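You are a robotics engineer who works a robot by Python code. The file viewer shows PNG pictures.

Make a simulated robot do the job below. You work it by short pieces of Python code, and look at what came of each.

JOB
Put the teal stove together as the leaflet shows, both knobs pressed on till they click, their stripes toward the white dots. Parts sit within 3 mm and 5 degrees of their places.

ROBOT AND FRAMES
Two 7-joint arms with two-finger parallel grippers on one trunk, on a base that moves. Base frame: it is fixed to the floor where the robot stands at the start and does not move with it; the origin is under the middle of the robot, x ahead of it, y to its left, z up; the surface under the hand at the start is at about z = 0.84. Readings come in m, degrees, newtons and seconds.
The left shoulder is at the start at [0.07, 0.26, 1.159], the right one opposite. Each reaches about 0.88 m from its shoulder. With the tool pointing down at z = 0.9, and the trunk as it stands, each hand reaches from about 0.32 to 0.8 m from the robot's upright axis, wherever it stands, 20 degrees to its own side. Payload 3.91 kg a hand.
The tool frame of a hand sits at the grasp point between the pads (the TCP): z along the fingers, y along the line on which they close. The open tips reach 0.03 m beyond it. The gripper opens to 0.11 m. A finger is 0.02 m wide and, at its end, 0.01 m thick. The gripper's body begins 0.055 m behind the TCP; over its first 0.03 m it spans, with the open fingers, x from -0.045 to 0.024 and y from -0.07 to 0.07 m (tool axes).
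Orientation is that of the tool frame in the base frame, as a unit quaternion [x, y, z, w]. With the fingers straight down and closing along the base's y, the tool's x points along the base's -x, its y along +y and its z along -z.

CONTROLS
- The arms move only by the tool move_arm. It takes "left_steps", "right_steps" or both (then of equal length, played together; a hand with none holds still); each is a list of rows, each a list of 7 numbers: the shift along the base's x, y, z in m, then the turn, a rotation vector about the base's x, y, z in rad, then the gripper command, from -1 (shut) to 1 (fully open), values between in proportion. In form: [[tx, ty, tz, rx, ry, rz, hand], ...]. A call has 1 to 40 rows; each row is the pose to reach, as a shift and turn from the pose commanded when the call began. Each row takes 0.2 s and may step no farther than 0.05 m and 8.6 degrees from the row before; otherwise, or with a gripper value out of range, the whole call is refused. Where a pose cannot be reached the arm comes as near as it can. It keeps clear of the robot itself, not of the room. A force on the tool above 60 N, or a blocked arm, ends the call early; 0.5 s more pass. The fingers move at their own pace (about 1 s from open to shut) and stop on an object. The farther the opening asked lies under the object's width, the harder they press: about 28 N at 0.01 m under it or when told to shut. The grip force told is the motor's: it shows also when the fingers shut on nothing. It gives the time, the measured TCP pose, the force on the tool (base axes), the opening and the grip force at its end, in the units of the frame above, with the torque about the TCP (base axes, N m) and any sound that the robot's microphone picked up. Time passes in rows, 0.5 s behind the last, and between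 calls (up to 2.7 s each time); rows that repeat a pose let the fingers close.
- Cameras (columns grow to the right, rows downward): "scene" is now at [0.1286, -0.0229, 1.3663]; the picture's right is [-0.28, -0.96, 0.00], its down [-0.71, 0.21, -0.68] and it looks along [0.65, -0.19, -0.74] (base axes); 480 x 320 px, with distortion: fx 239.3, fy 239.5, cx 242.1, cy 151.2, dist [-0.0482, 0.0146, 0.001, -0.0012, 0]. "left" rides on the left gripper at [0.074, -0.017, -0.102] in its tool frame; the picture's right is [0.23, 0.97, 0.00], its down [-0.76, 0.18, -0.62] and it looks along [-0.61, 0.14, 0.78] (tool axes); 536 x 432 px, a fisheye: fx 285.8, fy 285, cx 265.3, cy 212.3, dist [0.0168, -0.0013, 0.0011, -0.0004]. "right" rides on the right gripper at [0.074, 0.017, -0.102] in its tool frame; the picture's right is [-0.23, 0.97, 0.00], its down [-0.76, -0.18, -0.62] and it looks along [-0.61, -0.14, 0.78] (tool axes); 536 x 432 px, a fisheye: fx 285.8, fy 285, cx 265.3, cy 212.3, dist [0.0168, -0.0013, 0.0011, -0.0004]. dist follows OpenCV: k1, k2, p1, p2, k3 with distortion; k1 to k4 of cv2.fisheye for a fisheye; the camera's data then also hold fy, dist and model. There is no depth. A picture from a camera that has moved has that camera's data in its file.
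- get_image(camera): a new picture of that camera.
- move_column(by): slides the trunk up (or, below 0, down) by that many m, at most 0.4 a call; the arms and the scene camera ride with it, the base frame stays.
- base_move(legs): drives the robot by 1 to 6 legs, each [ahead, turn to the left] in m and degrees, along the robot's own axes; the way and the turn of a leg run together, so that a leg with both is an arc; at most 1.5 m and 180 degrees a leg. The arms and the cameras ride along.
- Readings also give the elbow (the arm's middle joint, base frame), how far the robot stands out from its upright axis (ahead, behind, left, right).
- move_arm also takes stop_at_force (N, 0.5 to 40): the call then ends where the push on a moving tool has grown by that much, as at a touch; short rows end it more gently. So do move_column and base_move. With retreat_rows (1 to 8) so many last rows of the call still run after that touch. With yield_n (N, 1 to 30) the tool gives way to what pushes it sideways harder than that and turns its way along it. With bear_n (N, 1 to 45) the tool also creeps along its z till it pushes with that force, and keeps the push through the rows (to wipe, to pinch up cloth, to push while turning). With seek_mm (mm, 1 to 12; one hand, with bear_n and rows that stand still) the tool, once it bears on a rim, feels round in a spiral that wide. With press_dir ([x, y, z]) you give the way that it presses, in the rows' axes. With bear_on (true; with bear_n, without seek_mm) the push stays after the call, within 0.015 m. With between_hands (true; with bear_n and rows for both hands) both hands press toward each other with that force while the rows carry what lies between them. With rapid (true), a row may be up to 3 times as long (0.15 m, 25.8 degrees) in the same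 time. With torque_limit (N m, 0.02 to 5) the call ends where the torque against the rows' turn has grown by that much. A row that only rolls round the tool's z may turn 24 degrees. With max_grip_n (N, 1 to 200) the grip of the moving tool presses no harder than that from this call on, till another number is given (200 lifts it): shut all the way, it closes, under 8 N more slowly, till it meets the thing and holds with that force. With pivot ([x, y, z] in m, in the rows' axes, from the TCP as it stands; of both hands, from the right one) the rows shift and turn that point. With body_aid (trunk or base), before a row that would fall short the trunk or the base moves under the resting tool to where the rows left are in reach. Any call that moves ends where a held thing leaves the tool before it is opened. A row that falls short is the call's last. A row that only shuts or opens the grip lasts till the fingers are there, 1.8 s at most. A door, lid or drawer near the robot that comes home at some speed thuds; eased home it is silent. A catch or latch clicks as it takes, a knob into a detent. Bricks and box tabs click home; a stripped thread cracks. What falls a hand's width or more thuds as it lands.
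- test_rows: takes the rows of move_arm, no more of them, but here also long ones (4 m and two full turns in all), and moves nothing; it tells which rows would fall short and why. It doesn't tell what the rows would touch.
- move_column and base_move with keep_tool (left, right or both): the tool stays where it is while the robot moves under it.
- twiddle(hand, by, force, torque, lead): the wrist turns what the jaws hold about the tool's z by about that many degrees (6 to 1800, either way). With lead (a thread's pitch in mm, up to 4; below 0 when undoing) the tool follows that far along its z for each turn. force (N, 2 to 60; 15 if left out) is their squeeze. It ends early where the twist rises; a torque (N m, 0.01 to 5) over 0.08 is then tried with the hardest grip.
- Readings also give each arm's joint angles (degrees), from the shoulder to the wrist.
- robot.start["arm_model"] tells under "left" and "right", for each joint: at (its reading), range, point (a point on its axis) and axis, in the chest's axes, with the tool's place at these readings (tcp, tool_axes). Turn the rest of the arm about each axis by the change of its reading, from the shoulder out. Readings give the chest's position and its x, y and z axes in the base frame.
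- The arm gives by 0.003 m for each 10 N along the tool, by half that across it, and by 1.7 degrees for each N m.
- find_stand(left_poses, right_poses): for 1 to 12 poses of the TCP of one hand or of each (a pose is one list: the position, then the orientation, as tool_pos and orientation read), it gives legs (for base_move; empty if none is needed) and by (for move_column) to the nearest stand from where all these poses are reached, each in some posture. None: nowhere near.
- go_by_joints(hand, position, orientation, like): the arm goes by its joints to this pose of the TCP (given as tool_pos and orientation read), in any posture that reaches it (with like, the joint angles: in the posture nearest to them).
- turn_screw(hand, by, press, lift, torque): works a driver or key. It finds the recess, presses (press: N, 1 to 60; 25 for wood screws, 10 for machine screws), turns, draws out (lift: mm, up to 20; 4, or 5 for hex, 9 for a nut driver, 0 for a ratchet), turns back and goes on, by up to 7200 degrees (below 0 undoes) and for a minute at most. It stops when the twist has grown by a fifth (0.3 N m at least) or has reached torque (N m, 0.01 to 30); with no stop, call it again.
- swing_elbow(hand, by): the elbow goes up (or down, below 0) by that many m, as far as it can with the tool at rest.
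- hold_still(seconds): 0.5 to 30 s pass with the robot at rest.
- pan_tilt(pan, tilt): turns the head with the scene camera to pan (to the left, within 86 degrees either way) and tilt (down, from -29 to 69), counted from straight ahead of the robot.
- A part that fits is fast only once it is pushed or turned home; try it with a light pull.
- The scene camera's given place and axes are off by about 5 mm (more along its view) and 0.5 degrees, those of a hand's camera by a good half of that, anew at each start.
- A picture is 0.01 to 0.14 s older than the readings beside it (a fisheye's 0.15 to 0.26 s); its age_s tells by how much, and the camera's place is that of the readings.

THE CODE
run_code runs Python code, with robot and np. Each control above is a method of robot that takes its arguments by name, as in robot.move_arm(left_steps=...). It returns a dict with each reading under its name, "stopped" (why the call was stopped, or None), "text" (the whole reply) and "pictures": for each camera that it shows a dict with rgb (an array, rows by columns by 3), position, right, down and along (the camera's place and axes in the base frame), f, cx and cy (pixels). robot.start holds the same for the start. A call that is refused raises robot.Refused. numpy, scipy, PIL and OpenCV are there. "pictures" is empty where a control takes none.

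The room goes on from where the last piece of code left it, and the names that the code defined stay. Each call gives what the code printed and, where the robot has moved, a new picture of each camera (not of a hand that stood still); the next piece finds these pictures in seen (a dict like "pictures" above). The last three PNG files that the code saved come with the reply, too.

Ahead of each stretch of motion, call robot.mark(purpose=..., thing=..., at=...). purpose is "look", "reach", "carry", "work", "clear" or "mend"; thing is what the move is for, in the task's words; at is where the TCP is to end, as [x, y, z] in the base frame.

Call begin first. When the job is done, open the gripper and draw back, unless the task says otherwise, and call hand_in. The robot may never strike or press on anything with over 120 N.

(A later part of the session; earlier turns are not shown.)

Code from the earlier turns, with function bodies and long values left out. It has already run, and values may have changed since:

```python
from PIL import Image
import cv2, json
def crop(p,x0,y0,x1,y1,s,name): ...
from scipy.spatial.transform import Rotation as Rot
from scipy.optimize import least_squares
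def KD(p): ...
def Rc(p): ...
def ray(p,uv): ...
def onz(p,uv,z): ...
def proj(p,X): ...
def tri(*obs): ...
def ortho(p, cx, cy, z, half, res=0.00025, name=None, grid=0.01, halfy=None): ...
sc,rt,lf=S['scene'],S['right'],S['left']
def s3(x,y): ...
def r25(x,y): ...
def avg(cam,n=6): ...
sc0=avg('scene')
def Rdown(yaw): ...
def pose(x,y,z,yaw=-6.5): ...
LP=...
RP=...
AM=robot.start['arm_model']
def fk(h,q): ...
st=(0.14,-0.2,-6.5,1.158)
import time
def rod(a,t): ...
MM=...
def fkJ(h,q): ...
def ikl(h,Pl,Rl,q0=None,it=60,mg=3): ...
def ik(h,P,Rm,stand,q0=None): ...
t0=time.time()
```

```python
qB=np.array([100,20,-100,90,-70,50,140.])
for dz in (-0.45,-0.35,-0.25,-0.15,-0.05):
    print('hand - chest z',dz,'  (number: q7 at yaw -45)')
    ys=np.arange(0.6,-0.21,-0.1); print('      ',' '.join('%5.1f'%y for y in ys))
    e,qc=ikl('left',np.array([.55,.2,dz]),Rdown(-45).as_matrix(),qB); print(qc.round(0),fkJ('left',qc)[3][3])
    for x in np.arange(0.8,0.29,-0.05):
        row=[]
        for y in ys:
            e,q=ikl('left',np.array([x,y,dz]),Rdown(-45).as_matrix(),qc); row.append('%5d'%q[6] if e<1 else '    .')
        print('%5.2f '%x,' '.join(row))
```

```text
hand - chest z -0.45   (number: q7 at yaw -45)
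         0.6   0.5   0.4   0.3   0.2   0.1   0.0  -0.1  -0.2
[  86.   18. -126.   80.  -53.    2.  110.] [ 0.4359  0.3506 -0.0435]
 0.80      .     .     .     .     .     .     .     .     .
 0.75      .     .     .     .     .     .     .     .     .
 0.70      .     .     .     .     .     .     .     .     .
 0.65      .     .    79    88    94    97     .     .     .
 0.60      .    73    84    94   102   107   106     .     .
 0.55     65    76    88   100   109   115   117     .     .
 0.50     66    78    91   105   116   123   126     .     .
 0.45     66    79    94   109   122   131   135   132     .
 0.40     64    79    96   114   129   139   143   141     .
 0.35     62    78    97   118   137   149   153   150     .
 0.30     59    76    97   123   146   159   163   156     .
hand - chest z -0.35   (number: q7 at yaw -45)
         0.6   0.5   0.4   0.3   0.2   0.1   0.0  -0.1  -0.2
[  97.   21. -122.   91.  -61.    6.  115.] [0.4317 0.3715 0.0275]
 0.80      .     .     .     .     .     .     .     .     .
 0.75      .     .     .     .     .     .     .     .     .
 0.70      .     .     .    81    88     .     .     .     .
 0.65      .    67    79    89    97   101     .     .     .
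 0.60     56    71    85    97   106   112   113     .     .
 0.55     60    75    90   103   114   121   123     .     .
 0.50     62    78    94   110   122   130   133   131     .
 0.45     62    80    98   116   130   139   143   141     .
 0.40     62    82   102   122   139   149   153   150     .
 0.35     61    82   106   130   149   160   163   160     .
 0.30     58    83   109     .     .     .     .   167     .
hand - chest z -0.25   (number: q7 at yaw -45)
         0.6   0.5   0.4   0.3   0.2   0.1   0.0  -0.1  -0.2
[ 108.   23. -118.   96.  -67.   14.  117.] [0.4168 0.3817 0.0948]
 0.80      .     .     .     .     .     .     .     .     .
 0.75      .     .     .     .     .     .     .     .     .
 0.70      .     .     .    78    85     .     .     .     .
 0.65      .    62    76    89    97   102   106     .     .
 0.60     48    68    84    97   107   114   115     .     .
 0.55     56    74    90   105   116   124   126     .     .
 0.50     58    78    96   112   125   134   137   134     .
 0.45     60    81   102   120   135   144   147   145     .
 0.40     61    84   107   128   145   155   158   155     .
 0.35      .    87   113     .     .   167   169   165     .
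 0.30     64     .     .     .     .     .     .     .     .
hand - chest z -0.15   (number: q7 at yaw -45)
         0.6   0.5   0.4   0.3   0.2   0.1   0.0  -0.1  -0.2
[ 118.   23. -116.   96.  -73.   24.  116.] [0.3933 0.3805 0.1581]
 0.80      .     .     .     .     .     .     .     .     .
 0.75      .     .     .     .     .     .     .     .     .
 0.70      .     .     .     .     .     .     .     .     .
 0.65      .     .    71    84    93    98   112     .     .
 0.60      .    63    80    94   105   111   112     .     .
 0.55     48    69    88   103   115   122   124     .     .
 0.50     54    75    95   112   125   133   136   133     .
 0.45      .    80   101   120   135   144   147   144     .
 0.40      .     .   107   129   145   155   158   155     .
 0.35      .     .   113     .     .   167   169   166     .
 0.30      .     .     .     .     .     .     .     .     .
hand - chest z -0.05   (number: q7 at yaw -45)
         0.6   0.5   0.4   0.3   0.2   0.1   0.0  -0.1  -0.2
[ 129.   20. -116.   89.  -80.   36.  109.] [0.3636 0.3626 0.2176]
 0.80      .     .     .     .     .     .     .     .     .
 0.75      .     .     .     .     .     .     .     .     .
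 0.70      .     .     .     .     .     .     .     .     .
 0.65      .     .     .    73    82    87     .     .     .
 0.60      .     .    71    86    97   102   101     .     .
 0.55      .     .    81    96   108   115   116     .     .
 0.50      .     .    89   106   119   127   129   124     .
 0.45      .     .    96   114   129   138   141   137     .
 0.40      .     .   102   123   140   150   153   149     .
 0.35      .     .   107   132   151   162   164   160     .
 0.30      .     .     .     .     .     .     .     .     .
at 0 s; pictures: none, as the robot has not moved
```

```python
LP=[pose(.525,.247,.88,-130),pose(.644,.13,.87,-150),pose(.735,.19,.89,-120),pose(.893,.21,.873,-120),pose(.83,.05,.90,-120),pose(.49,-.189,.95,173.5),pose(.603,-.37,.97,-120),pose(.603,-.37,1.03,-120),pose(.628,-.147,.96,-120),pose(.504,.034,.873,-120),pose(.87,.2,1.0,-120)]
RP=[pose(.486,-.686,.88,120),pose(.4285,-.5676,.873,120),pose(.6,-.7,.89,120),pose(.76,-.68,.9,120),pose(.478,-.298,.95,173.5),pose(.628,-.147,.97,120),pose(.628,-.147,1.03,120),pose(.603,-.37,.96,120),pose(.76,-.68,1.0,120)]
print(robot.find_stand(left_poses=LP,right_poses=RP)['text'])
print(robot.find_stand(left_poses=[p for i,p in enumerate(LP) if i not in (3,10)],right_poses=RP)['text'])
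for st in [(0.14,-0.2,-6.5,1.158),(0.15,-0.205,-6.5,1.26),(0.17,-0.208,-6.5,1.3)]:
  print(st)
  for h,PP in (('left',LP),('right',RP)):
    for p in PP:
        e,q=ik(h,p[:3],Rot.from_quat(p[3:]).as_matrix(),st,[100,20,-120,90,-60,10,20]); print(h,p[:3],round(e,1),q.round(0))
print(onz(rt,[[30,0],[0,40],[0,150],[100,0],[200,0]],0))
```

```text
legs: [[0.0, -26.6], [0.3354, 0.0], [0.0, 11.6]]
by: 0.2
legs: [[0.0, -45.0], [0.3182, 0.0], [0.0, 45.0]]
by: 0.2
(0.14, -0.2, -6.5, 1.158)
left [0.525, 0.247, 0.88] 0.0 [ 122.   81. -130.  128.  -81.   -1.   12.]
left [0.644, 0.13, 0.87] 0.0 [ 111.   51. -129.  113.  -65.    4.    4.]
left [0.735, 0.19, 0.89] 0.1 [ 110.   48. -128.   86.  -68.   15.   13.]
left [0.893, 0.21, 0.873] 38.2 [  82.   11. -144.    5.  -76.   63.  -27.]
left [0.83, 0.05, 0.9] 0.0 [ 103.   22. -127.   59.  -68.   27.   15.]
left [0.49, -0.189, 0.95] 0.0 [ 115.    4. -105.  131.  -64.   11.   36.]
left [0.603, -0.37, 0.97] 0.1 [ 110.  -19. -104.   72.  -77.   24.   67.]
left [0.603, -0.37, 1.03] 0.0 [ 117.  -19. -102.   69.  -79.   31.   65.]
left [0.628, -0.147, 0.96] 0.0 [ 111.   16. -107.  109.  -73.   15.   69.]
left [0.504, 0.034, 0.873] 12.3 [ 119.   32. -144.  141.  -47.   -8.   70.]
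left [0.87, 0.2, 1.0] 29.6 [ 105.   19. -144.   22.  -80.   54.  -21.]
right [0.486, -0.686, 0.88] 0.0 [ 116.   66. -129.  121.  -72.    1.   15.]
right [0.4285, -0.5676, 0.873] 11.2 [ 120.   47. -144.  141.  -54.   -7.   45.]
right [0.6, -0.7, 0.89] 0.0 [ 113.   52. -129.   96.  -67.   11.    6.]
right [0.76, -0.68, 0.9] 0.1 [ 102.   23. -137.   46.  -65.   37.   -9.]
right [0.478, -0.298, 0.95] 0.3 [ 115.    5. -105.  132.  -64.   10.   36.]
right [0.628, -0.147, 0.97] 0.0 [ 110.  -17. -105.   74.  -75.   24.   56.]
right [0.628, -0.147, 1.03] 0.0 [ 117.  -17. -103.   72.  -77.   31.   54.]
right [0.603, -0.37, 0.96] 0.0 [ 112.   17. -108.  110.  -72.   16.   56.]
right [0.76, -0.68, 1.0] 0.2 [ 111.   19. -143.   42.  -73.   47.  -16.]
(0.15, -0.205, -6.5, 1.26)
left [0.525, 0.247, 0.88] 0.0 [ 104.   79. -135.  121.  -61.  -13.    4.]
left [0.644, 0.13, 0.87] 0.1 [  98.   50. -132.  107.  -54.   -5.    0.]
left [0.735, 0.19, 0.89] 0.1 [  98.   48. -129.   83.  -57.    9.   13.]
left [0.893, 0.21, 0.873] 47.1 [  69.    9. -144.    5.  -64.   65.  -21.]
left [0.83, 0.05, 0.9] 0.3 [  93.   23. -127.   57.  -60.   21.   16.]
left [0.49, -0.189, 0.95] 0.0 [ 101.    0. -114.  129.  -64.   -6.   35.]
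left [0.603, -0.37, 0.97] 0.0 [  98.  -19. -108.   73.  -72.   13.   69.]
left [0.603, -0.37, 1.03] 0.0 [ 105.  -18. -105.   75.  -75.   18.   70.]
left [0.628, -0.147, 0.96] 0.0 [  99.   15. -112.  109.  -69.    3.   69.]
left [0.504, 0.034, 0.873] 0.0 [  90.   40. -127.  136.  -63.  -25.   67.]
left [0.87, 0.2, 1.0] 1.5 [  96.   21. -144.   24.  -69.   49.  -13.]
right [0.486, -0.686, 0.88] 0.0 [ 100.   64. -132.  116.  -58.  -10.   12.]
right [0.4285, -0.5676, 0.873] 0.2 [  92.   50. -130.  136.  -60.  -25.   42.]
right [0.6, -0.7, 0.89] 0.0 [ 100.   50. -131.   93.  -56.    4.    6.]
right [0.76, -0.68, 0.9] 0.0 [  92.   23. -135.   46.  -57.   31.   -6.]
right [0.478, -0.298, 0.95] 0.0 [ 101.    0. -114.  129.  -64.   -6.   34.]
right [0.628, -0.147, 0.97] 0.2 [  99.  -19. -109.   74.  -71.   14.   57.]
right [0.628, -0.147, 1.03] 0.0 [ 106.  -18. -106.   76.  -73.   19.   58.]
right [0.603, -0.37, 0.96] 0.0 [ 100.   15. -113.  109.  -67.    3.   56.]
right [0.76, -0.68, 1.0] 0.0 [ 103.   25. -135.   52.  -65.   33.   -7.]
(0.17, -0.208, -6.5, 1.3)
left [0.525, 0.247, 0.88] 0.0 [  96.   78. -136.  119.  -53.  -17.    1.]
left [0.644, 0.13, 0.87] 0.0 [  92.   50. -133.  107.  -50.  -10.   -1.]
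left [0.735, 0.19, 0.89] 0.0 [  93.   49. -130.   84.  -53.    5.   13.]
left [0.893, 0.21, 0.873] 17.2 [  85.   27. -144.   37.  -39.   38.    9.]
left [0.83, 0.05, 0.9] 0.3 [  89.   25. -126.   61.  -57.   16.   18.]
left [0.49, -0.189, 0.95] 0.2 [  96.   -2. -118.  128.  -64.  -13.   36.]
left [0.603, -0.37, 0.97] 0.0 [  93.  -19. -109.   76.  -71.    8.   72.]
left [0.603, -0.37, 1.03] 0.0 [ 100.  -18. -106.   80.  -73.   13.   74.]
left [0.628, -0.147, 0.96] 0.3 [  95.   14. -114.  111.  -67.   -3.   71.]
left [0.504, 0.034, 0.873] 0.0 [  83.   39. -129.  134.  -59.  -32.   64.]
left [0.87, 0.2, 1.0] 0.0 [  97.   29. -138.   42.  -62.   36.   -4.]
right [0.486, -0.686, 0.88] 0.0 [  94.   64. -133.  115.  -52.  -15.   10.]
right [0.4285, -0.5676, 0.873] 0.0 [  85.   50. -132.  133.  -55.  -32.   38.]
right [0.6, -0.7, 0.89] 0.0 [  95.   51. -131.   94.  -52.    0.    6.]
right [0.76, -0.68, 0.9] 0.0 [  89.   26. -133.   51.  -53.   25.   -3.]
right [0.478, -0.298, 0.95] 0.2 [  96.   -2. -118.  128.  -64.  -13.   36.]
right [0.628, -0.147, 0.97] 0.0 [  94.  -19. -111.   77.  -69.    9.   60.]
right [0.628, -0.147, 1.03] 0.0 [ 101.  -18. -107.   80.  -72.   14.   62.]
right [0.603, -0.37, 0.96] 0.0 [  96.   14. -115.  110.  -65.   -3.   58.]
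right [0.76, -0.68, 1.0] 0.1 [ 101.   29. -132.   60.  -62.   26.   -3.]
[[-0.203  -1.4884  0.    ]
 [-0.1317 -1.7913  0.    ]
 [ 0.4401 -2.2476  0.    ]
 [ 0.0146 -1.111   0.    ]
 [ 0.201  -0.6822  0.    ]]
at 0 s; pictures: scene
```

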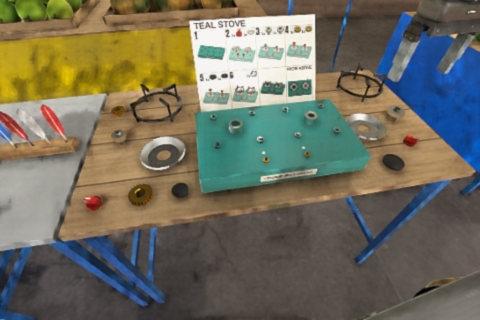

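```python
robot.mark(purpose="look",thing="room to the right for the drive to the teal stove",at=list(robot.start['right_tool_pos']))
r=robot.pan_tilt(pan=-80,tilt=35)
print(r['text'])
```

```text
t: 1.7
left_tool_pos: [0.4382, 0.404, 1.1426]
left_orientation: [-0.001, 1.0, 0.0, 0.0]
left_ft_force: [1.0, 0.5, 0.7]
left_torque: [0.01, 0.0, 0.02]
left_gripper_width: 0.11
left_gripper_force: 0.0
left_joint angles: [-21.8, 138.8, 32.4, 110.1, -72.5, 41.4, 140.2]
left_elbow: [0.2061, 0.4978, 1.4248]
right_tool_pos: [0.4312, -0.4628, 1.1742]
right_orientation: [0.0, 1.0, 0.001, 0.0]
right_ft_force: [-1.0, 0.1, -0.3]
right_torque: [-0.01, -0.01, 0.01]
right_gripper_width: 0.1098
right_gripper_force: 0.0
right_joint angles: [-15.7, 140.5, 20.8, 102.0, -74.2, 46.0, 125.6]
right_elbow: [0.1803, -0.4893, 1.439]
trunk travel left (down, up): [-0.669, 0.271]
robot x, y, heading: [-0.0025, -0.0028, -0.0]
stands out: [0.492, 0.284, 0.58, 0.574]
chest position: [0.0002, -0.0003, 1.1582]
chest axes: [[1.0, 0.0, -0.0001], [0.0, 1.0, 0.0], [0.0001, 0.0, 1.0]]
head pan, tilt: [-80.0, 35.0]
at 2 s; pictures: scene
```

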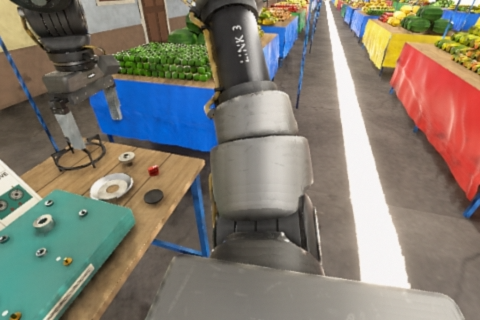

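```python
sc1=seen['scene']
robot.mark(purpose="reach",thing="knobs and the other parts of the teal stove",at=[0.64,0.152,1.243])
robot.pan_tilt(pan=0,tilt=55)
r=robot.move_column(by=0.1)
r=robot.base_move(legs=[[0,-51.3],[0.256,0],[0,44.8]])
print(r['text'])
```

```text
t: 11.8
left_tool_pos: [0.6352, 0.1624, 1.2441]
left_orientation: [0.045, 0.999, 0.0, 0.0]
left_ft_force: [-0.8, -0.2, -0.3]
left_torque: [0.03, 0.02, -0.01]
left_gripper_width: 0.11
left_gripper_force: 0.0
left_joint angles: [-21.7, 138.9, 32.4, 110.1, -72.4, 41.4, 140.3]
left_elbow: [0.4116, 0.2773, 1.5228]
right_tool_pos: [0.5531, -0.7, 1.2735]
right_orientation: [0.045, 0.999, 0.0, -0.001]
right_ft_force: [0.1, 1.1, -0.1]
right_torque: [-0.01, -0.04, 0.02]
right_gripper_width: 0.1098
right_gripper_force: 0.0
right_joint angles: [-15.7, 140.6, 20.7, 101.8, -74.2, 46.1, 125.4]
right_elbow: [0.2984, -0.7064, 1.5407]
trunk travel left (down, up): [-0.769, 0.171]
robot x, y, heading: [0.1641, -0.1979, -5.2]
stands out: [0.493, 0.284, 0.579, 0.575]
chest position: [0.1647, -0.2012, 1.2589]
chest axes: [[0.996, -0.0893, -0.0002], [0.0893, 0.996, 0.0008], [0.0001, -0.0008, 1.0]]
head pan, tilt: [-0.1, 54.9]
at 12 s; pictures: scene, right, left
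```

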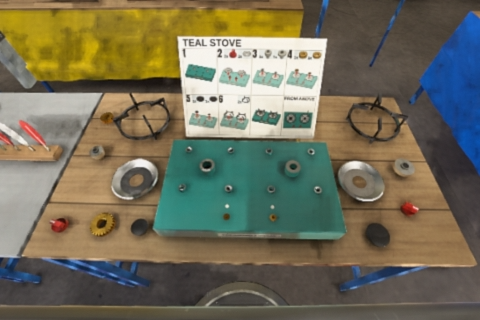

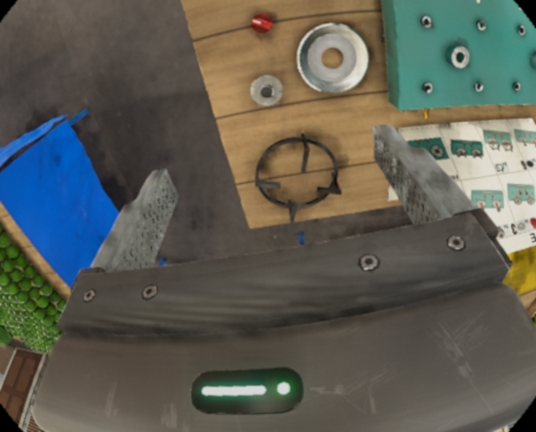

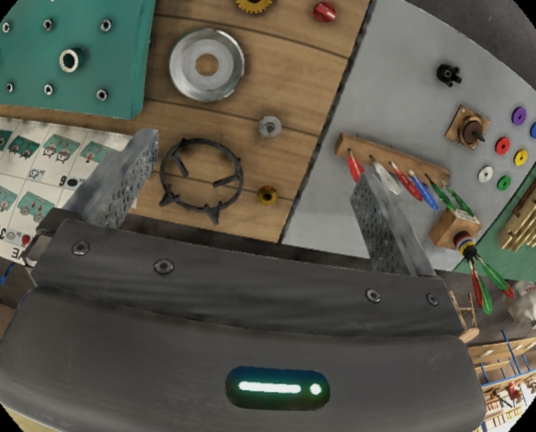

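```python
R2=r
sc2=avg('scene');rt2=avg('right');lf2=avg('left')
crop(sc2,172,32,332,142,8,'a.png')
crop(rt2,230,0,536,240,4.5,'b.png')
crop(lf2,0,0,345,250,4,'c.png')
```

```text
at 12 s; pictures: a.png, b.png, c.png
```

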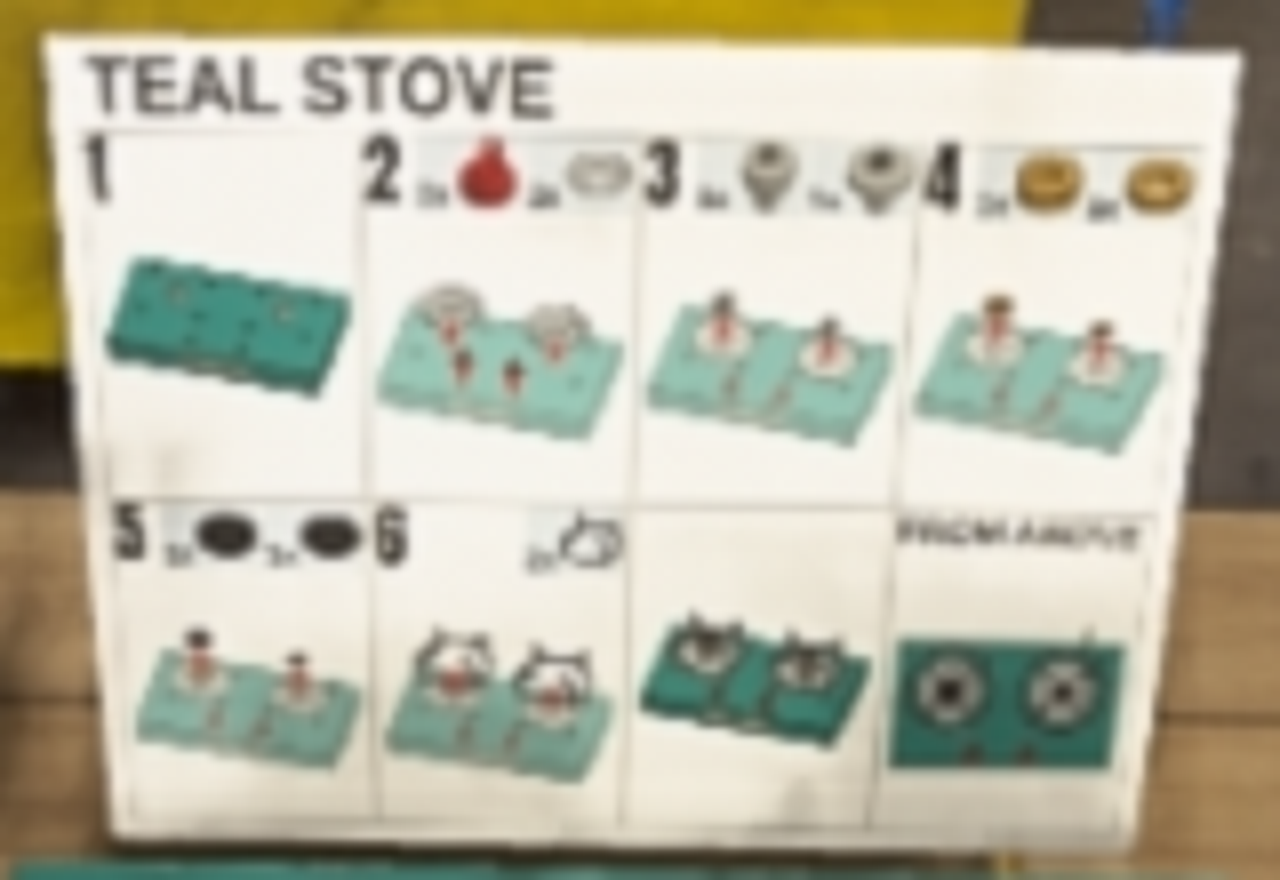

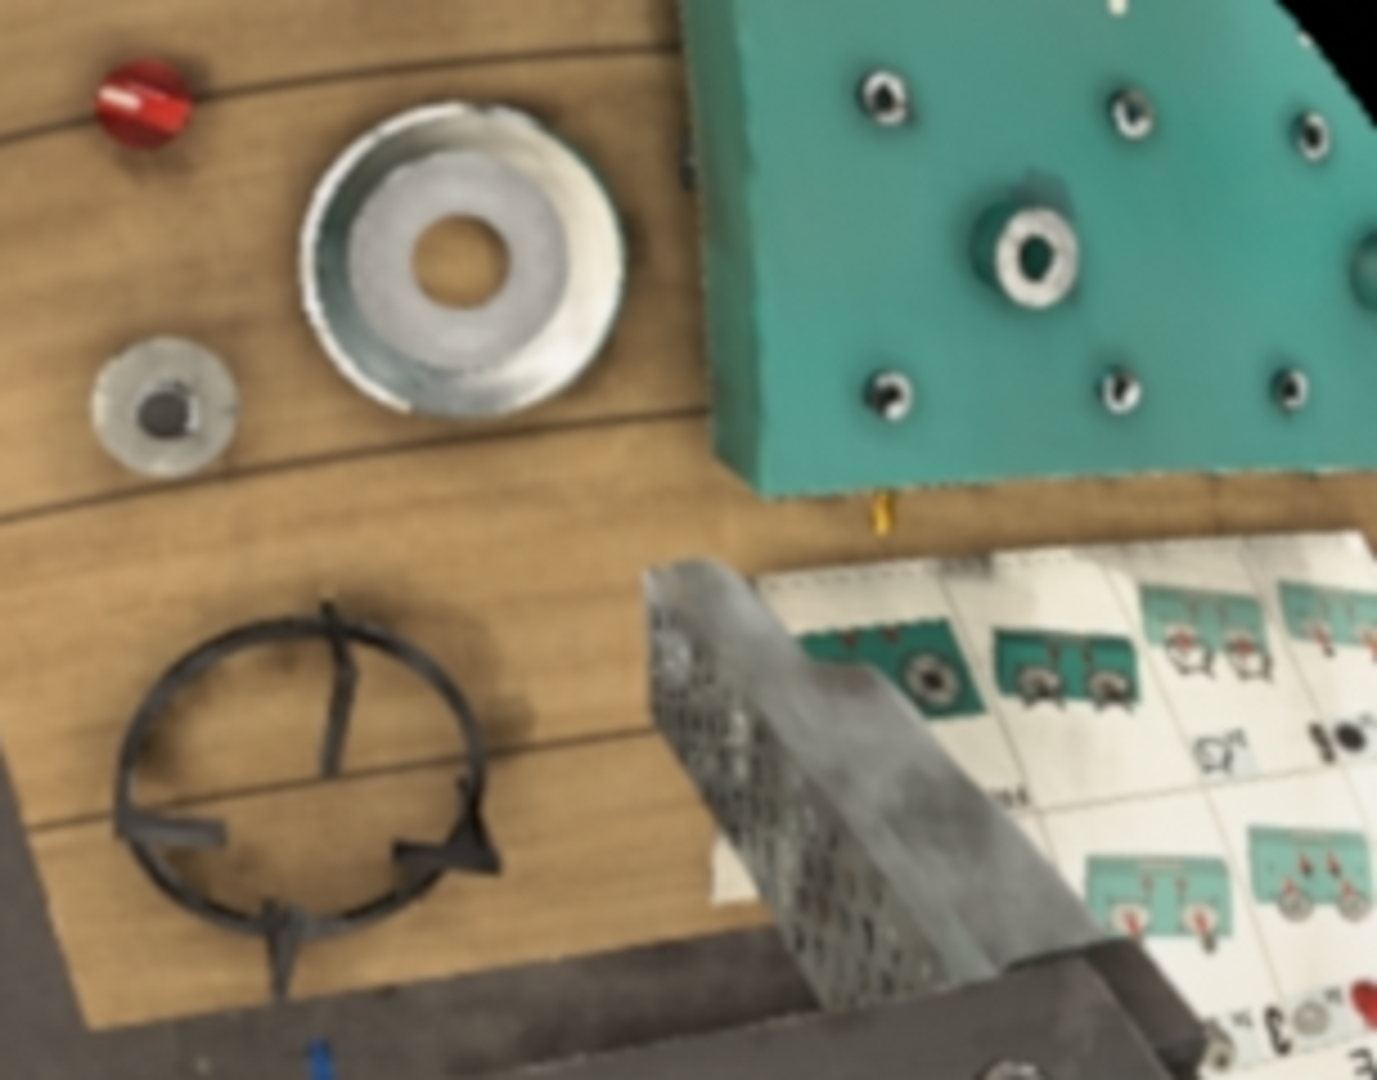

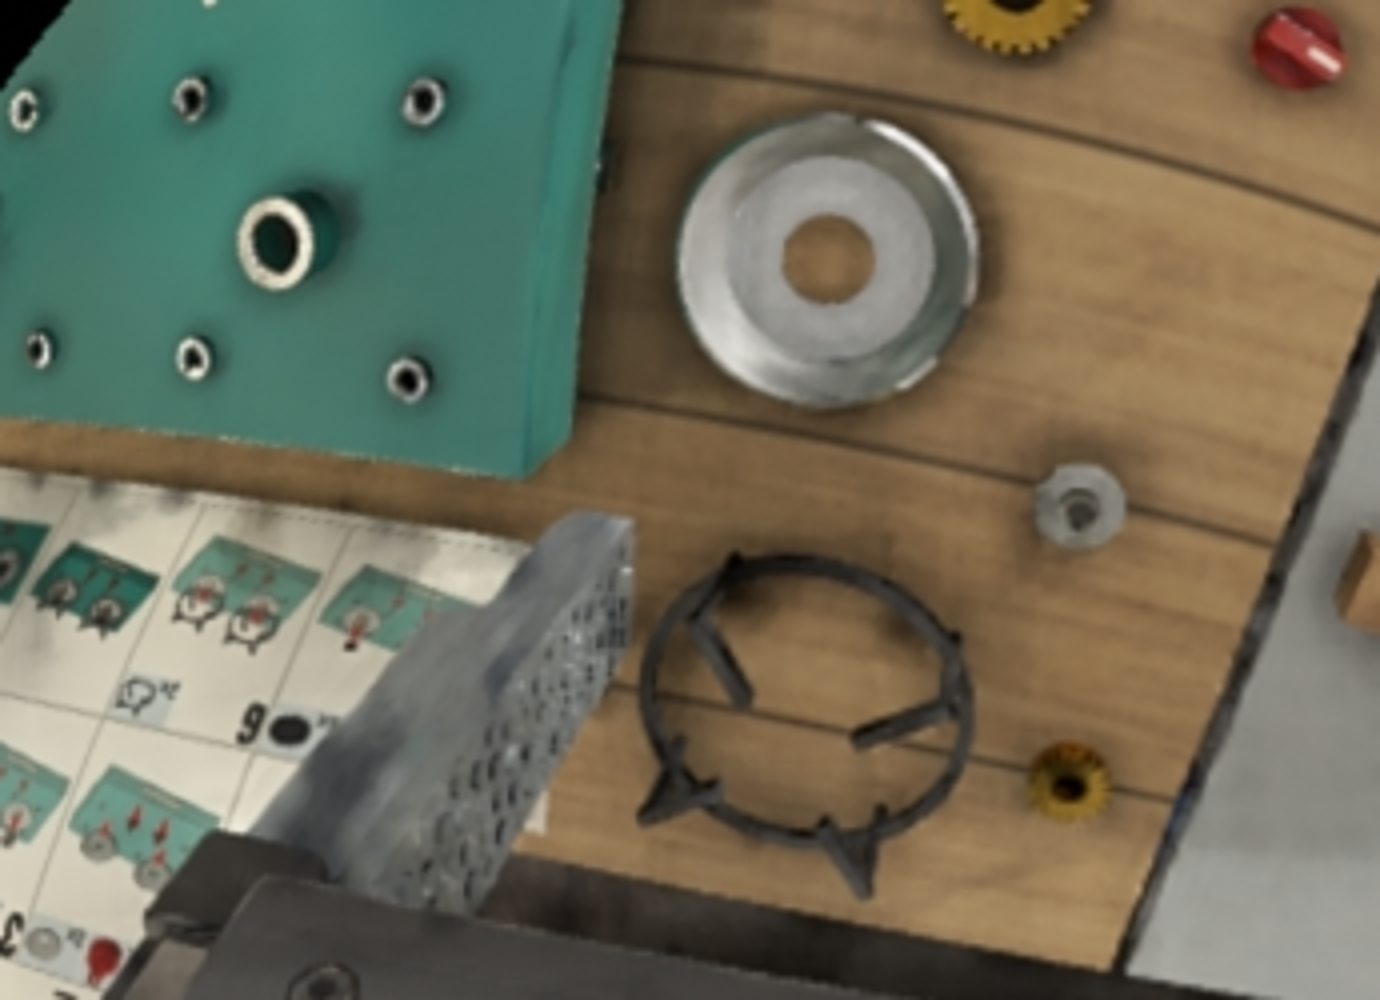

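```python
from scipy.ndimage import map_coordinates, gaussian_filter1d
def samp(p,P):
    uv=proj(p,P.reshape(-1,3)); im=p['rgb'].astype(np.float32)
    out=cv2.remap(im,uv[:,0].astype(np.float32).reshape(P.shape[:-1]),uv[:,1].astype(np.float32).reshape(P.shape[:-1]),cv2.INTER_CUBIC)
    return out
def fitcirc(p,c,r,win=0.003,feat=None,sign=0,angs=None,fixr=False,its=3,ret=False):
    c=np.array(c,float); a=np.radians(np.arange(0,360,5) if angs is None else np.array(angs))
    for it in range(its):
        w=win if it==0 else max(win*0.6,min(win,0.0015))
        t=np.linspace(-w,w,41); D=np.c_[np.cos(a),np.sin(a),0*a]
        P=c+D[:,None,:]*(r+t)[None,:,None]; I=samp(p,P)
        if feat is None: G=np.linalg.norm(gaussian_filter1d(I,1.5,axis=1,order=1,mode='nearest'),axis=2)
        else:
            G=gaussian_filter1d(feat(I),1.5,axis=1,order=1,mode='nearest'); G=np.abs(G) if sign==0 else G*sign
        k=G[:,2:-2].argmax(1)+2; g=G[np.arange(len(a)),k]; ok=(k>2)&(k<38)&(g>0.25*np.median(g))
        W=np.clip(G-0.7*g[:,None],0,None)*(np.abs(np.arange(41)[None]-k[:,None])<10); tt=(W*t).sum(1)/(W.sum(1)+1e-9)
        E=(c+D*(r+tt)[:,None])[ok]
        f=lambda x:(np.hypot(E[:,0]-x[0],E[:,1]-x[1])-(r if fixr else x[2]))*1000
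        s=least_squares(f,[c[0],c[1],r],loss='cauchy',f_scale=0.4); c[:2]=s.x[:2]; r=r if fixr else s.x[2]
    if ret: return c,r,np.median(np.abs(s.fun)),E
    return c,round(r,5),round(np.median(np.abs(s.fun)),2),int(ok.sum())
def blob(p,c,rad,feat):
    c=np.array(c,float)
    for it in range(4):
        t=np.linspace(-rad,rad,41);X,Y=np.meshgrid(t,t,indexing='ij');P=c+np.stack([X,Y,0*X],-1);F=feat(samp(p,P));m=np.hypot(X,Y)<rad
        bg=np.median(F[np.hypot(X,Y)>0.85*rad]);W=np.clip((F-bg)/(F[m].max()-bg)-0.3,0,0.4)*m
        c[:2]+=[(W*X).sum()/W.sum(),(W*Y).sum()/W.sum()]
    return c
red=lambda I:I[...,0]; gray=lambda I:I.mean(-1)
wood=lambda I:(I[...,0]-I[...,2])/(I.sum(-1)+30)*400
nonteal=lambda I:(I[...,0]-I[...,1])/(I.sum(-1)+30)*400
def tile(ims,name,cols=None):
    cols=cols or len(ims); h=max(i.shape[0] for i in ims);w=max(i.shape[1] for i in ims);rows=-(-len(ims)//cols)
    T=np.zeros((rows*h,cols*w,3),np.uint8)
    for k,i in enumerate(ims): T[k//cols*h:k//cols*h+i.shape[0],k%cols*w:k%cols*w+i.shape[1]]=i
    Image.fromarray(T).save(name)
for n,c,vs in [('bowlL',(0.644,0.069,0.84),(sc0,sc2,lf,lf2)),('bowlR',(0.585,-0.583,0.84),(sc0,sc2,rt,rt2))]:
    ob=[]
    for p in vs:
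        c1=blob(p,c,0.032,wood)
        f=fitcirc(p,c1,0.02,0.005,wood,-1); print(n,f); ob.append((p,proj(p,f[0])))
    print(tri(*ob),tri(*ob[2:]))
tile([ortho(p,0.525,0.247,0.865,0.04,0.0002) for p in (lf,lf2,sc2)]+[ortho(p,0.482,-0.682,0.865,0.04,0.0002) for p in (rt,rt2,sc2)],'a.png',3)
tile([ortho(p,0.644,0.069,0.857,0.08,0.0004,grid=0.02) for p in (lf,lf2,sc2)]+[ortho(p,0.585,-0.583,0.857,0.08,0.0004,grid=0.02) for p in (rt,rt2,sc2)],'b.png',3)
```

```text
bowlL (array([0.644 , 0.0694, 0.84  ]), np.float64(0.02403), np.float64(0.56), 72)
bowlL (array([0.6449, 0.0674, 0.84  ]), np.float64(0.02322), np.float64(0.39), 72)
bowlL (array([0.6492, 0.0641, 0.84  ]), np.float64(0.01916), np.float64(0.35), 72)
bowlL (array([0.6515, 0.0625, 0.84  ]), np.float64(0.01949), np.float64(0.24), 72)
(array([0.6473, 0.0663, 0.8405]), [array([ 0.9, -1.2]), array([ 0.4, -0.8]), array([ 0.6, -0.6]), array([ 2.3, -2.1])]) (array([0.6518, 0.0617, 0.8367]), [array([0.1, 0.1]), array([-0.1, -0.2])])
bowlR (array([ 0.5801, -0.5755,  0.84  ]), np.float64(0.02072), np.float64(0.53), 72)
bowlR (array([ 0.5796, -0.581 ,  0.84  ]), np.float64(0.01915), np.float64(0.55), 72)
bowlR (array([ 0.5823, -0.5819,  0.84  ]), np.float64(0.01918), np.float64(0.31), 72)
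bowlR (array([ 0.5839, -0.5818,  0.84  ]), np.float64(0.01921), np.float64(0.27), 72)
(array([ 0.5838, -0.5822,  0.8357]), [array([ 0.5, -0.1]), array([-0.7, -0.6]), array([ 0.5, -0.5]), array([-0.7, -0.3])]) (array([ 0.5836, -0.582 ,  0.8389]), [array([0.3, 0.3]), array([-0.3, -0.3])])
at 12 s; pictures: a.png, b.png
```

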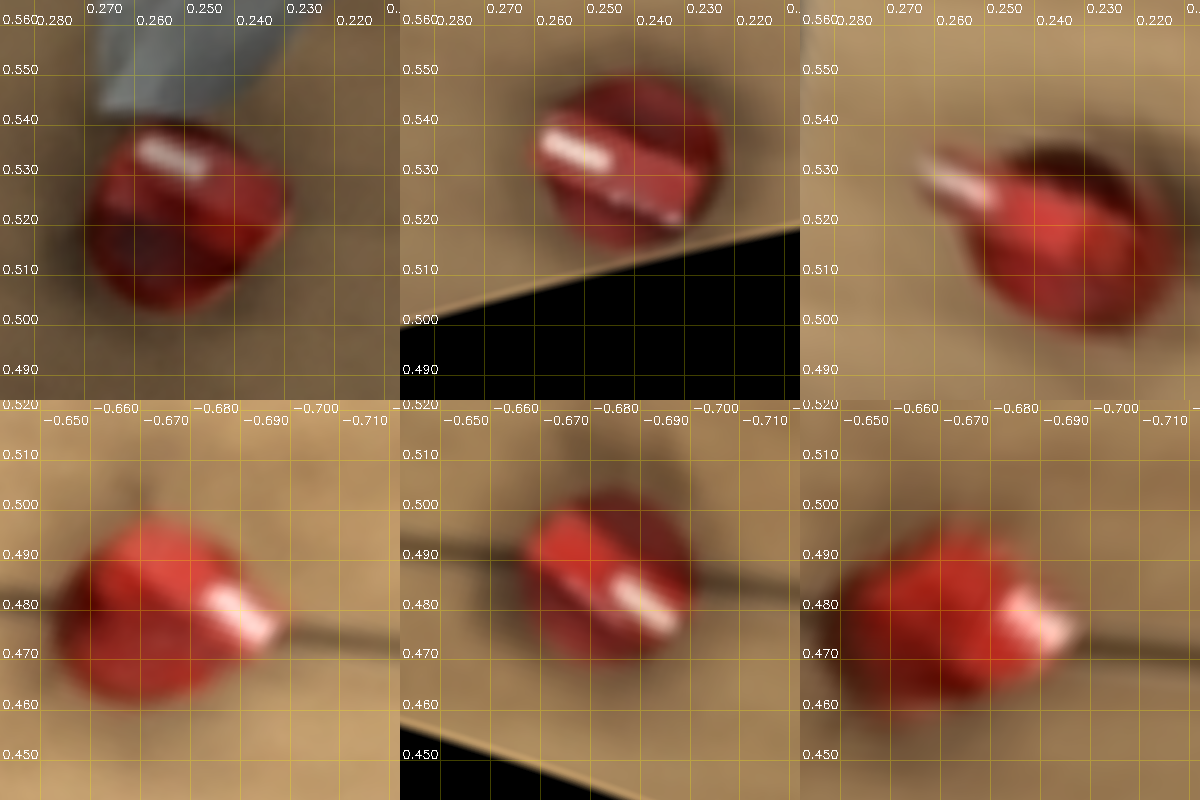

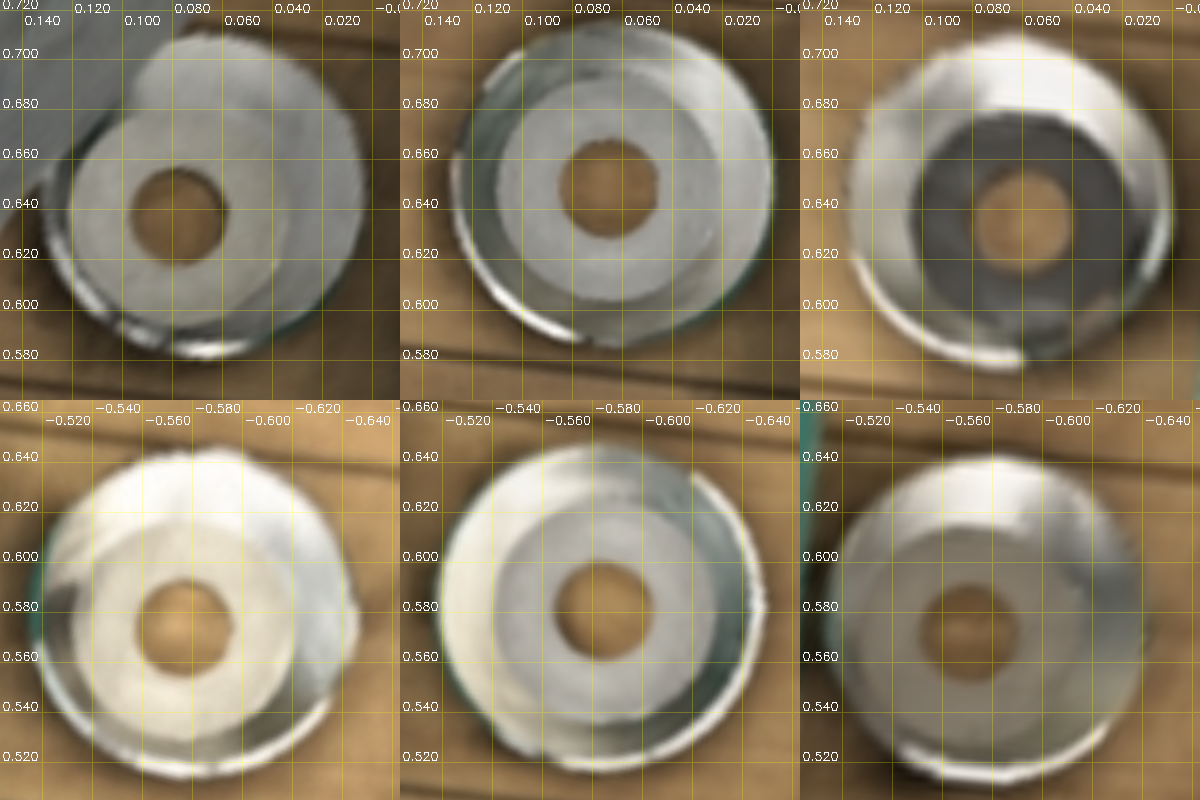

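```python
ST=(0.1647,-0.2012,-5.13,1.259)
e,qL=ik('left',[0.531,0.241,1.0],Rdown(-111).as_matrix(),ST,[100,45,-120,110,-65,0,20]);print(e,qL)
e,qR=ik('right',[0.486,-0.674,1.0],Rdown(52).as_matrix(),ST,[100,45,-120,110,-65,0,80]);print(e,qR)
robot.mark(purpose="reach",thing="left knob",at=[0.531,0.241,0.885])
try:
    r=robot.go_by_joints(hand='left',position=[0.531,0.241,1.0],orientation=list(Rdown(-111).as_quat()),like=list(qL))
    print(r['text'])
except robot.Refused as ex: print('refused',ex)
```

```text
0.03956024772635947 [ 133.1574   78.9446 -138.7683  132.5297  -80.3934    1.432    34.4843]
0.03397245541978225 [ 116.3502   71.8458 -121.9828  129.7292  -79.7252    1.8195   88.6753]
t: 17.5
left_tool_pos: [0.5302, 0.2407, 0.9997]
left_orientation: [0.824, 0.567, -0.001, 0.002]
left_ft_force: [-0.3, 0.0, 0.3]
left_torque: [-0.02, -0.01, 0.03]
left_gripper_width: 0.11
left_gripper_force: 0.2
left_joint angles: [132.0, 79.1, -137.1, 132.5, -80.8, 1.6, 34.7]
left_elbow: [0.3728, 0.4107, 1.3016]
right_tool_pos: [0.5523, -0.6993, 1.2736]
right_orientation: [0.045, 0.999, 0.0, 0.0]
right_ft_force: [-0.2, 0.2, 0.3]
right_torque: [0.04, -0.03, 0.01]
right_gripper_width: 0.1098
right_gripper_force: 0.0
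right_joint angles: [-15.7, 140.6, 20.8, 101.7, -74.3, 46.1, 125.3]
right_elbow: [0.2974, -0.7043, 1.5422]
trunk travel left (down, up): [-0.769, 0.171]
robot x, y, heading: [0.1641, -0.1979, -5.3]
stands out: [0.486, 0.284, 0.703, 0.573]
chest position: [0.1627, -0.1995, 1.2588]
chest axes: [[0.9959, -0.0901, 0.0], [0.0901, 0.9959, 0.0], [0.0, 0.0, 1.0]]
head pan, tilt: [-0.1, 54.9]
at 17 s; pictures: scene, left
```

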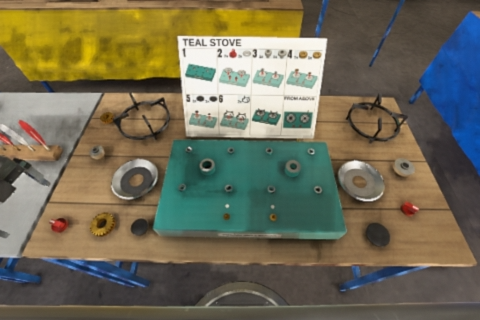

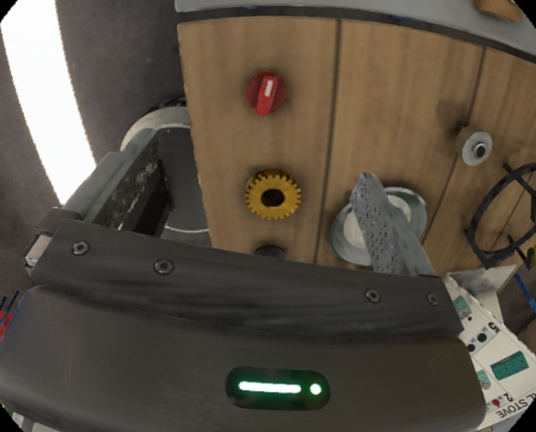

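```python
def tag(p,r,h):
    p['tp']=np.array(r[h+'_tool_pos']);p['tR']=Rot.from_quat(r[h+'_orientation']).as_matrix();p['w']=r[h+'_gripper_width'];p['h']=h;return p
tag(lf,robot.start,'left');tag(rt,robot.start,'right');tag(lf2,R2,'left');tag(rt2,R2,'right')
lf3=tag(avg('left'),r,'left'); R3=r
for p in (lf,lf2,lf3,rt,rt2): print(p['tR'].T@(p['position']-p['tp']), Rot.from_matrix(p['tR'].T@Rc(p)).as_rotvec(degrees=True))
white=lambda I:I[...,1]+I[...,2]
def draw(p,pts,x0,y0,x1,y1,s,col=(255,255,0),im=None,line=False):
    if im is None: im=np.array(Image.fromarray(p['rgb']).crop((x0,y0,x1,y1)).resize((int((x1-x0)*s),int((y1-y0)*s)),Image.BICUBIC))
    uv=(proj(p,np.atleast_2d(pts))-[x0,y0]+.5)*s-.5
    if line: cv2.polylines(im,[np.round(uv*16).astype(np.int32)],False,col,1,cv2.LINE_AA,4)
    else:
        for u in uv: cv2.circle(im,tuple(int(a) for a in np.round(u*16)),20,col,-1,cv2.LINE_AA,4)
    return im
tile([ortho(lf3,0.531,0.241,z,0.03,0.0001,grid=0.005) for z in (0.868,0.85)],'a.png')
F=np.array([[x,y,z] for x in (-.01,.01) for y in (-.055,.055) for z in np.arange(-0.03,0.031,0.005)])
Image.fromarray(draw(lf3,F@lf3['tR'].T+lf3['tp'],60,50,536,300,3)).save('b.png')
ob=[]
for p,c in ((lf,(0.533,0.253,0.868)),(lf2,(0.535,0.251,0.868)),(lf3,onz(lf3,(269,87),0.868))):
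    b=blob(p,c,0.008,lambda I:(I[...,2]*2-I[...,0]*0.8)); print(b); ob.append((p,proj(p,b)))
print(tri(*ob))
```

```text
[ 0.0744 -0.0163 -0.1035] [-32.4803 -25.8675  74.008 ]
[ 0.072  -0.0164 -0.1032] [-32.4526 -25.7667  73.7487]
[ 0.0737 -0.0154 -0.1038] [-32.3911 -25.7802  73.8488]
[ 0.0713  0.0182 -0.1002] [-27.2066 -34.5316  98.7725]
[ 0.0731  0.0176 -0.1019] [-27.5464 -34.5795  98.7339]
[0.5319 0.2534 0.868 ]
[0.5349 0.2511 0.868 ]
[0.5368 0.2581 0.868 ]
(array([0.5354, 0.2532, 0.86  ]), [array([1.6, 0.2]), array([0.1, 0.6]), array([-0.9,  3.4])])
at 17 s; pictures: a.png, b.png
```

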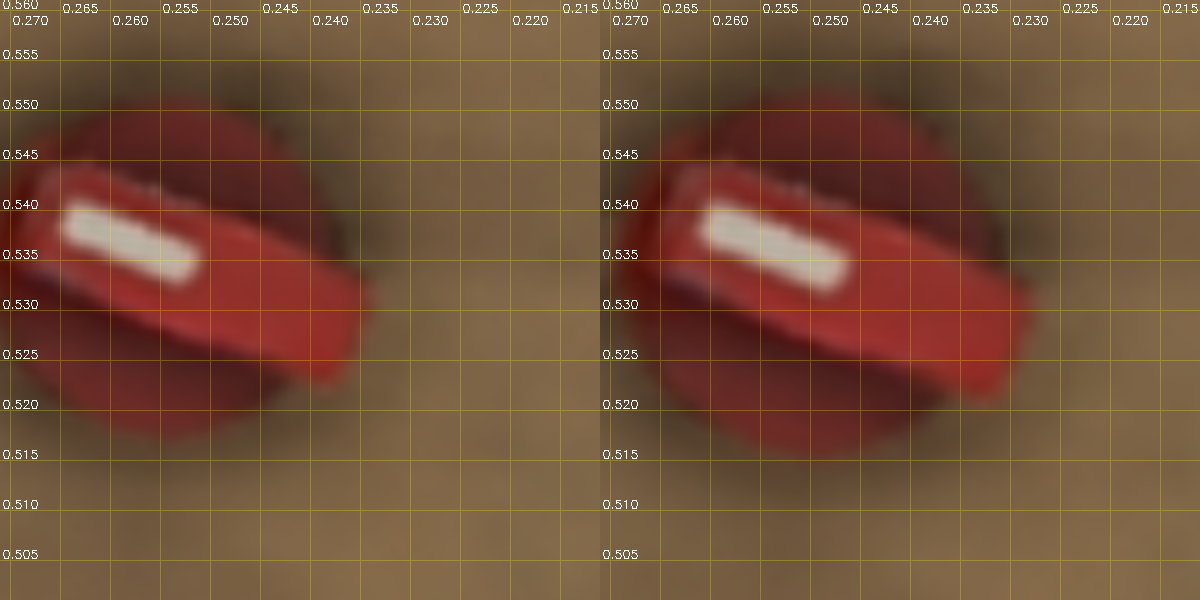

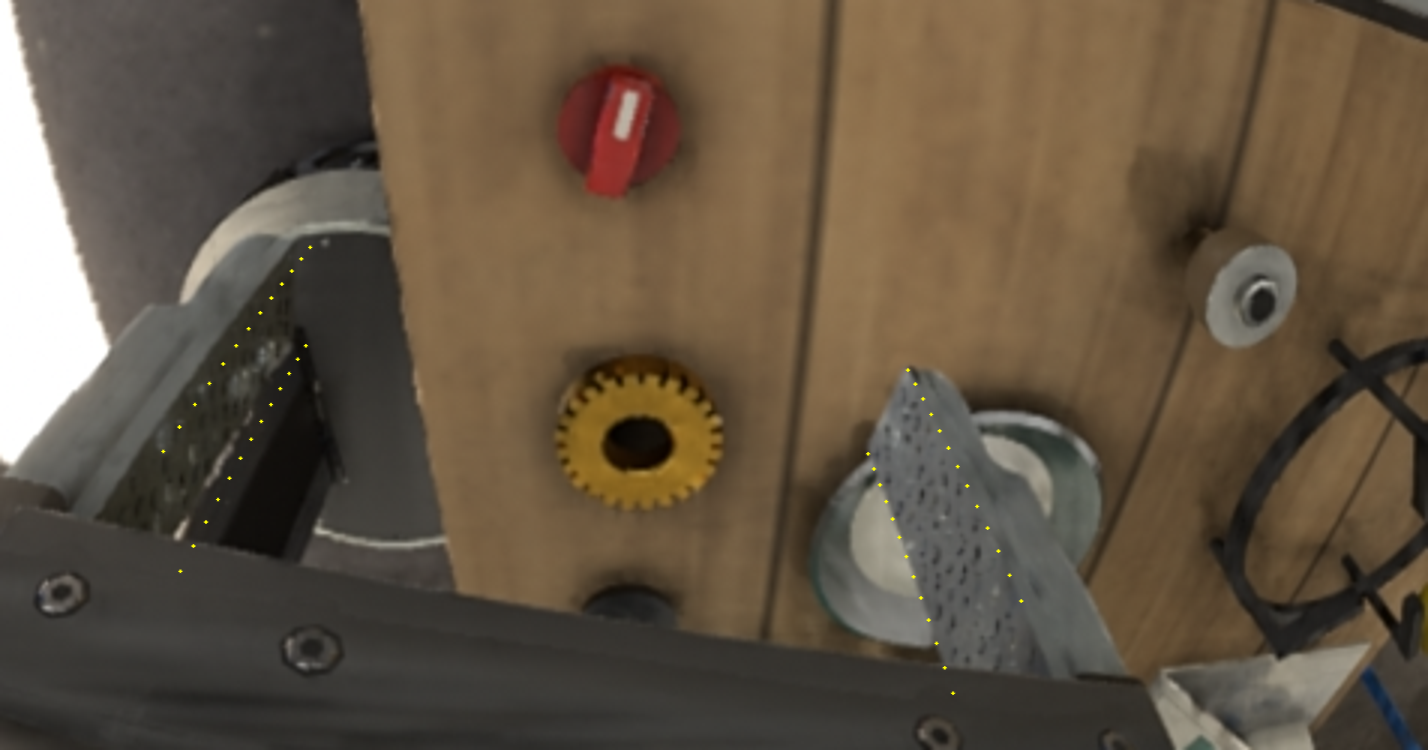

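```python
V={'sc0':sc0,'sc1':sc1,'sc2':sc2,'lf':lf,'lf2':lf2,'lf3':lf3,'rt':rt,'rt2':rt2}
for k in ('sc0','sc1','sc2'): V[k]['h']='scene'
tile([ortho(p,0.523,0.128,0.853,0.04,0.0002) for p in (lf,lf2,lf3)]+[ortho(p,0.74,0.187,0.875,0.04,0.0002) for p in (sc2,lf2,lf3)],'a.png',3)
tile([ortho(p,0.63,-0.148,0.925,0.03,0.0002) for p in (sc0,sc2,lf2,rt)]+[ortho(p,0.603,-0.37,0.925,0.03,0.0002) for p in (sc0,sc2,rt2,rt)]+[ortho(p,0.6,-0.7,0.875,0.04,0.000267) for p in (sc0,sc1,sc2,rt2)],'b.png',4)
tile([ortho(p,0.6,0.2,0.837,0.2,0.0008,grid=0.05) for p in (lf,lf2,lf3)],'c.png',3)
```

```text
at 17 s; pictures: a.png, b.png, c.png
```

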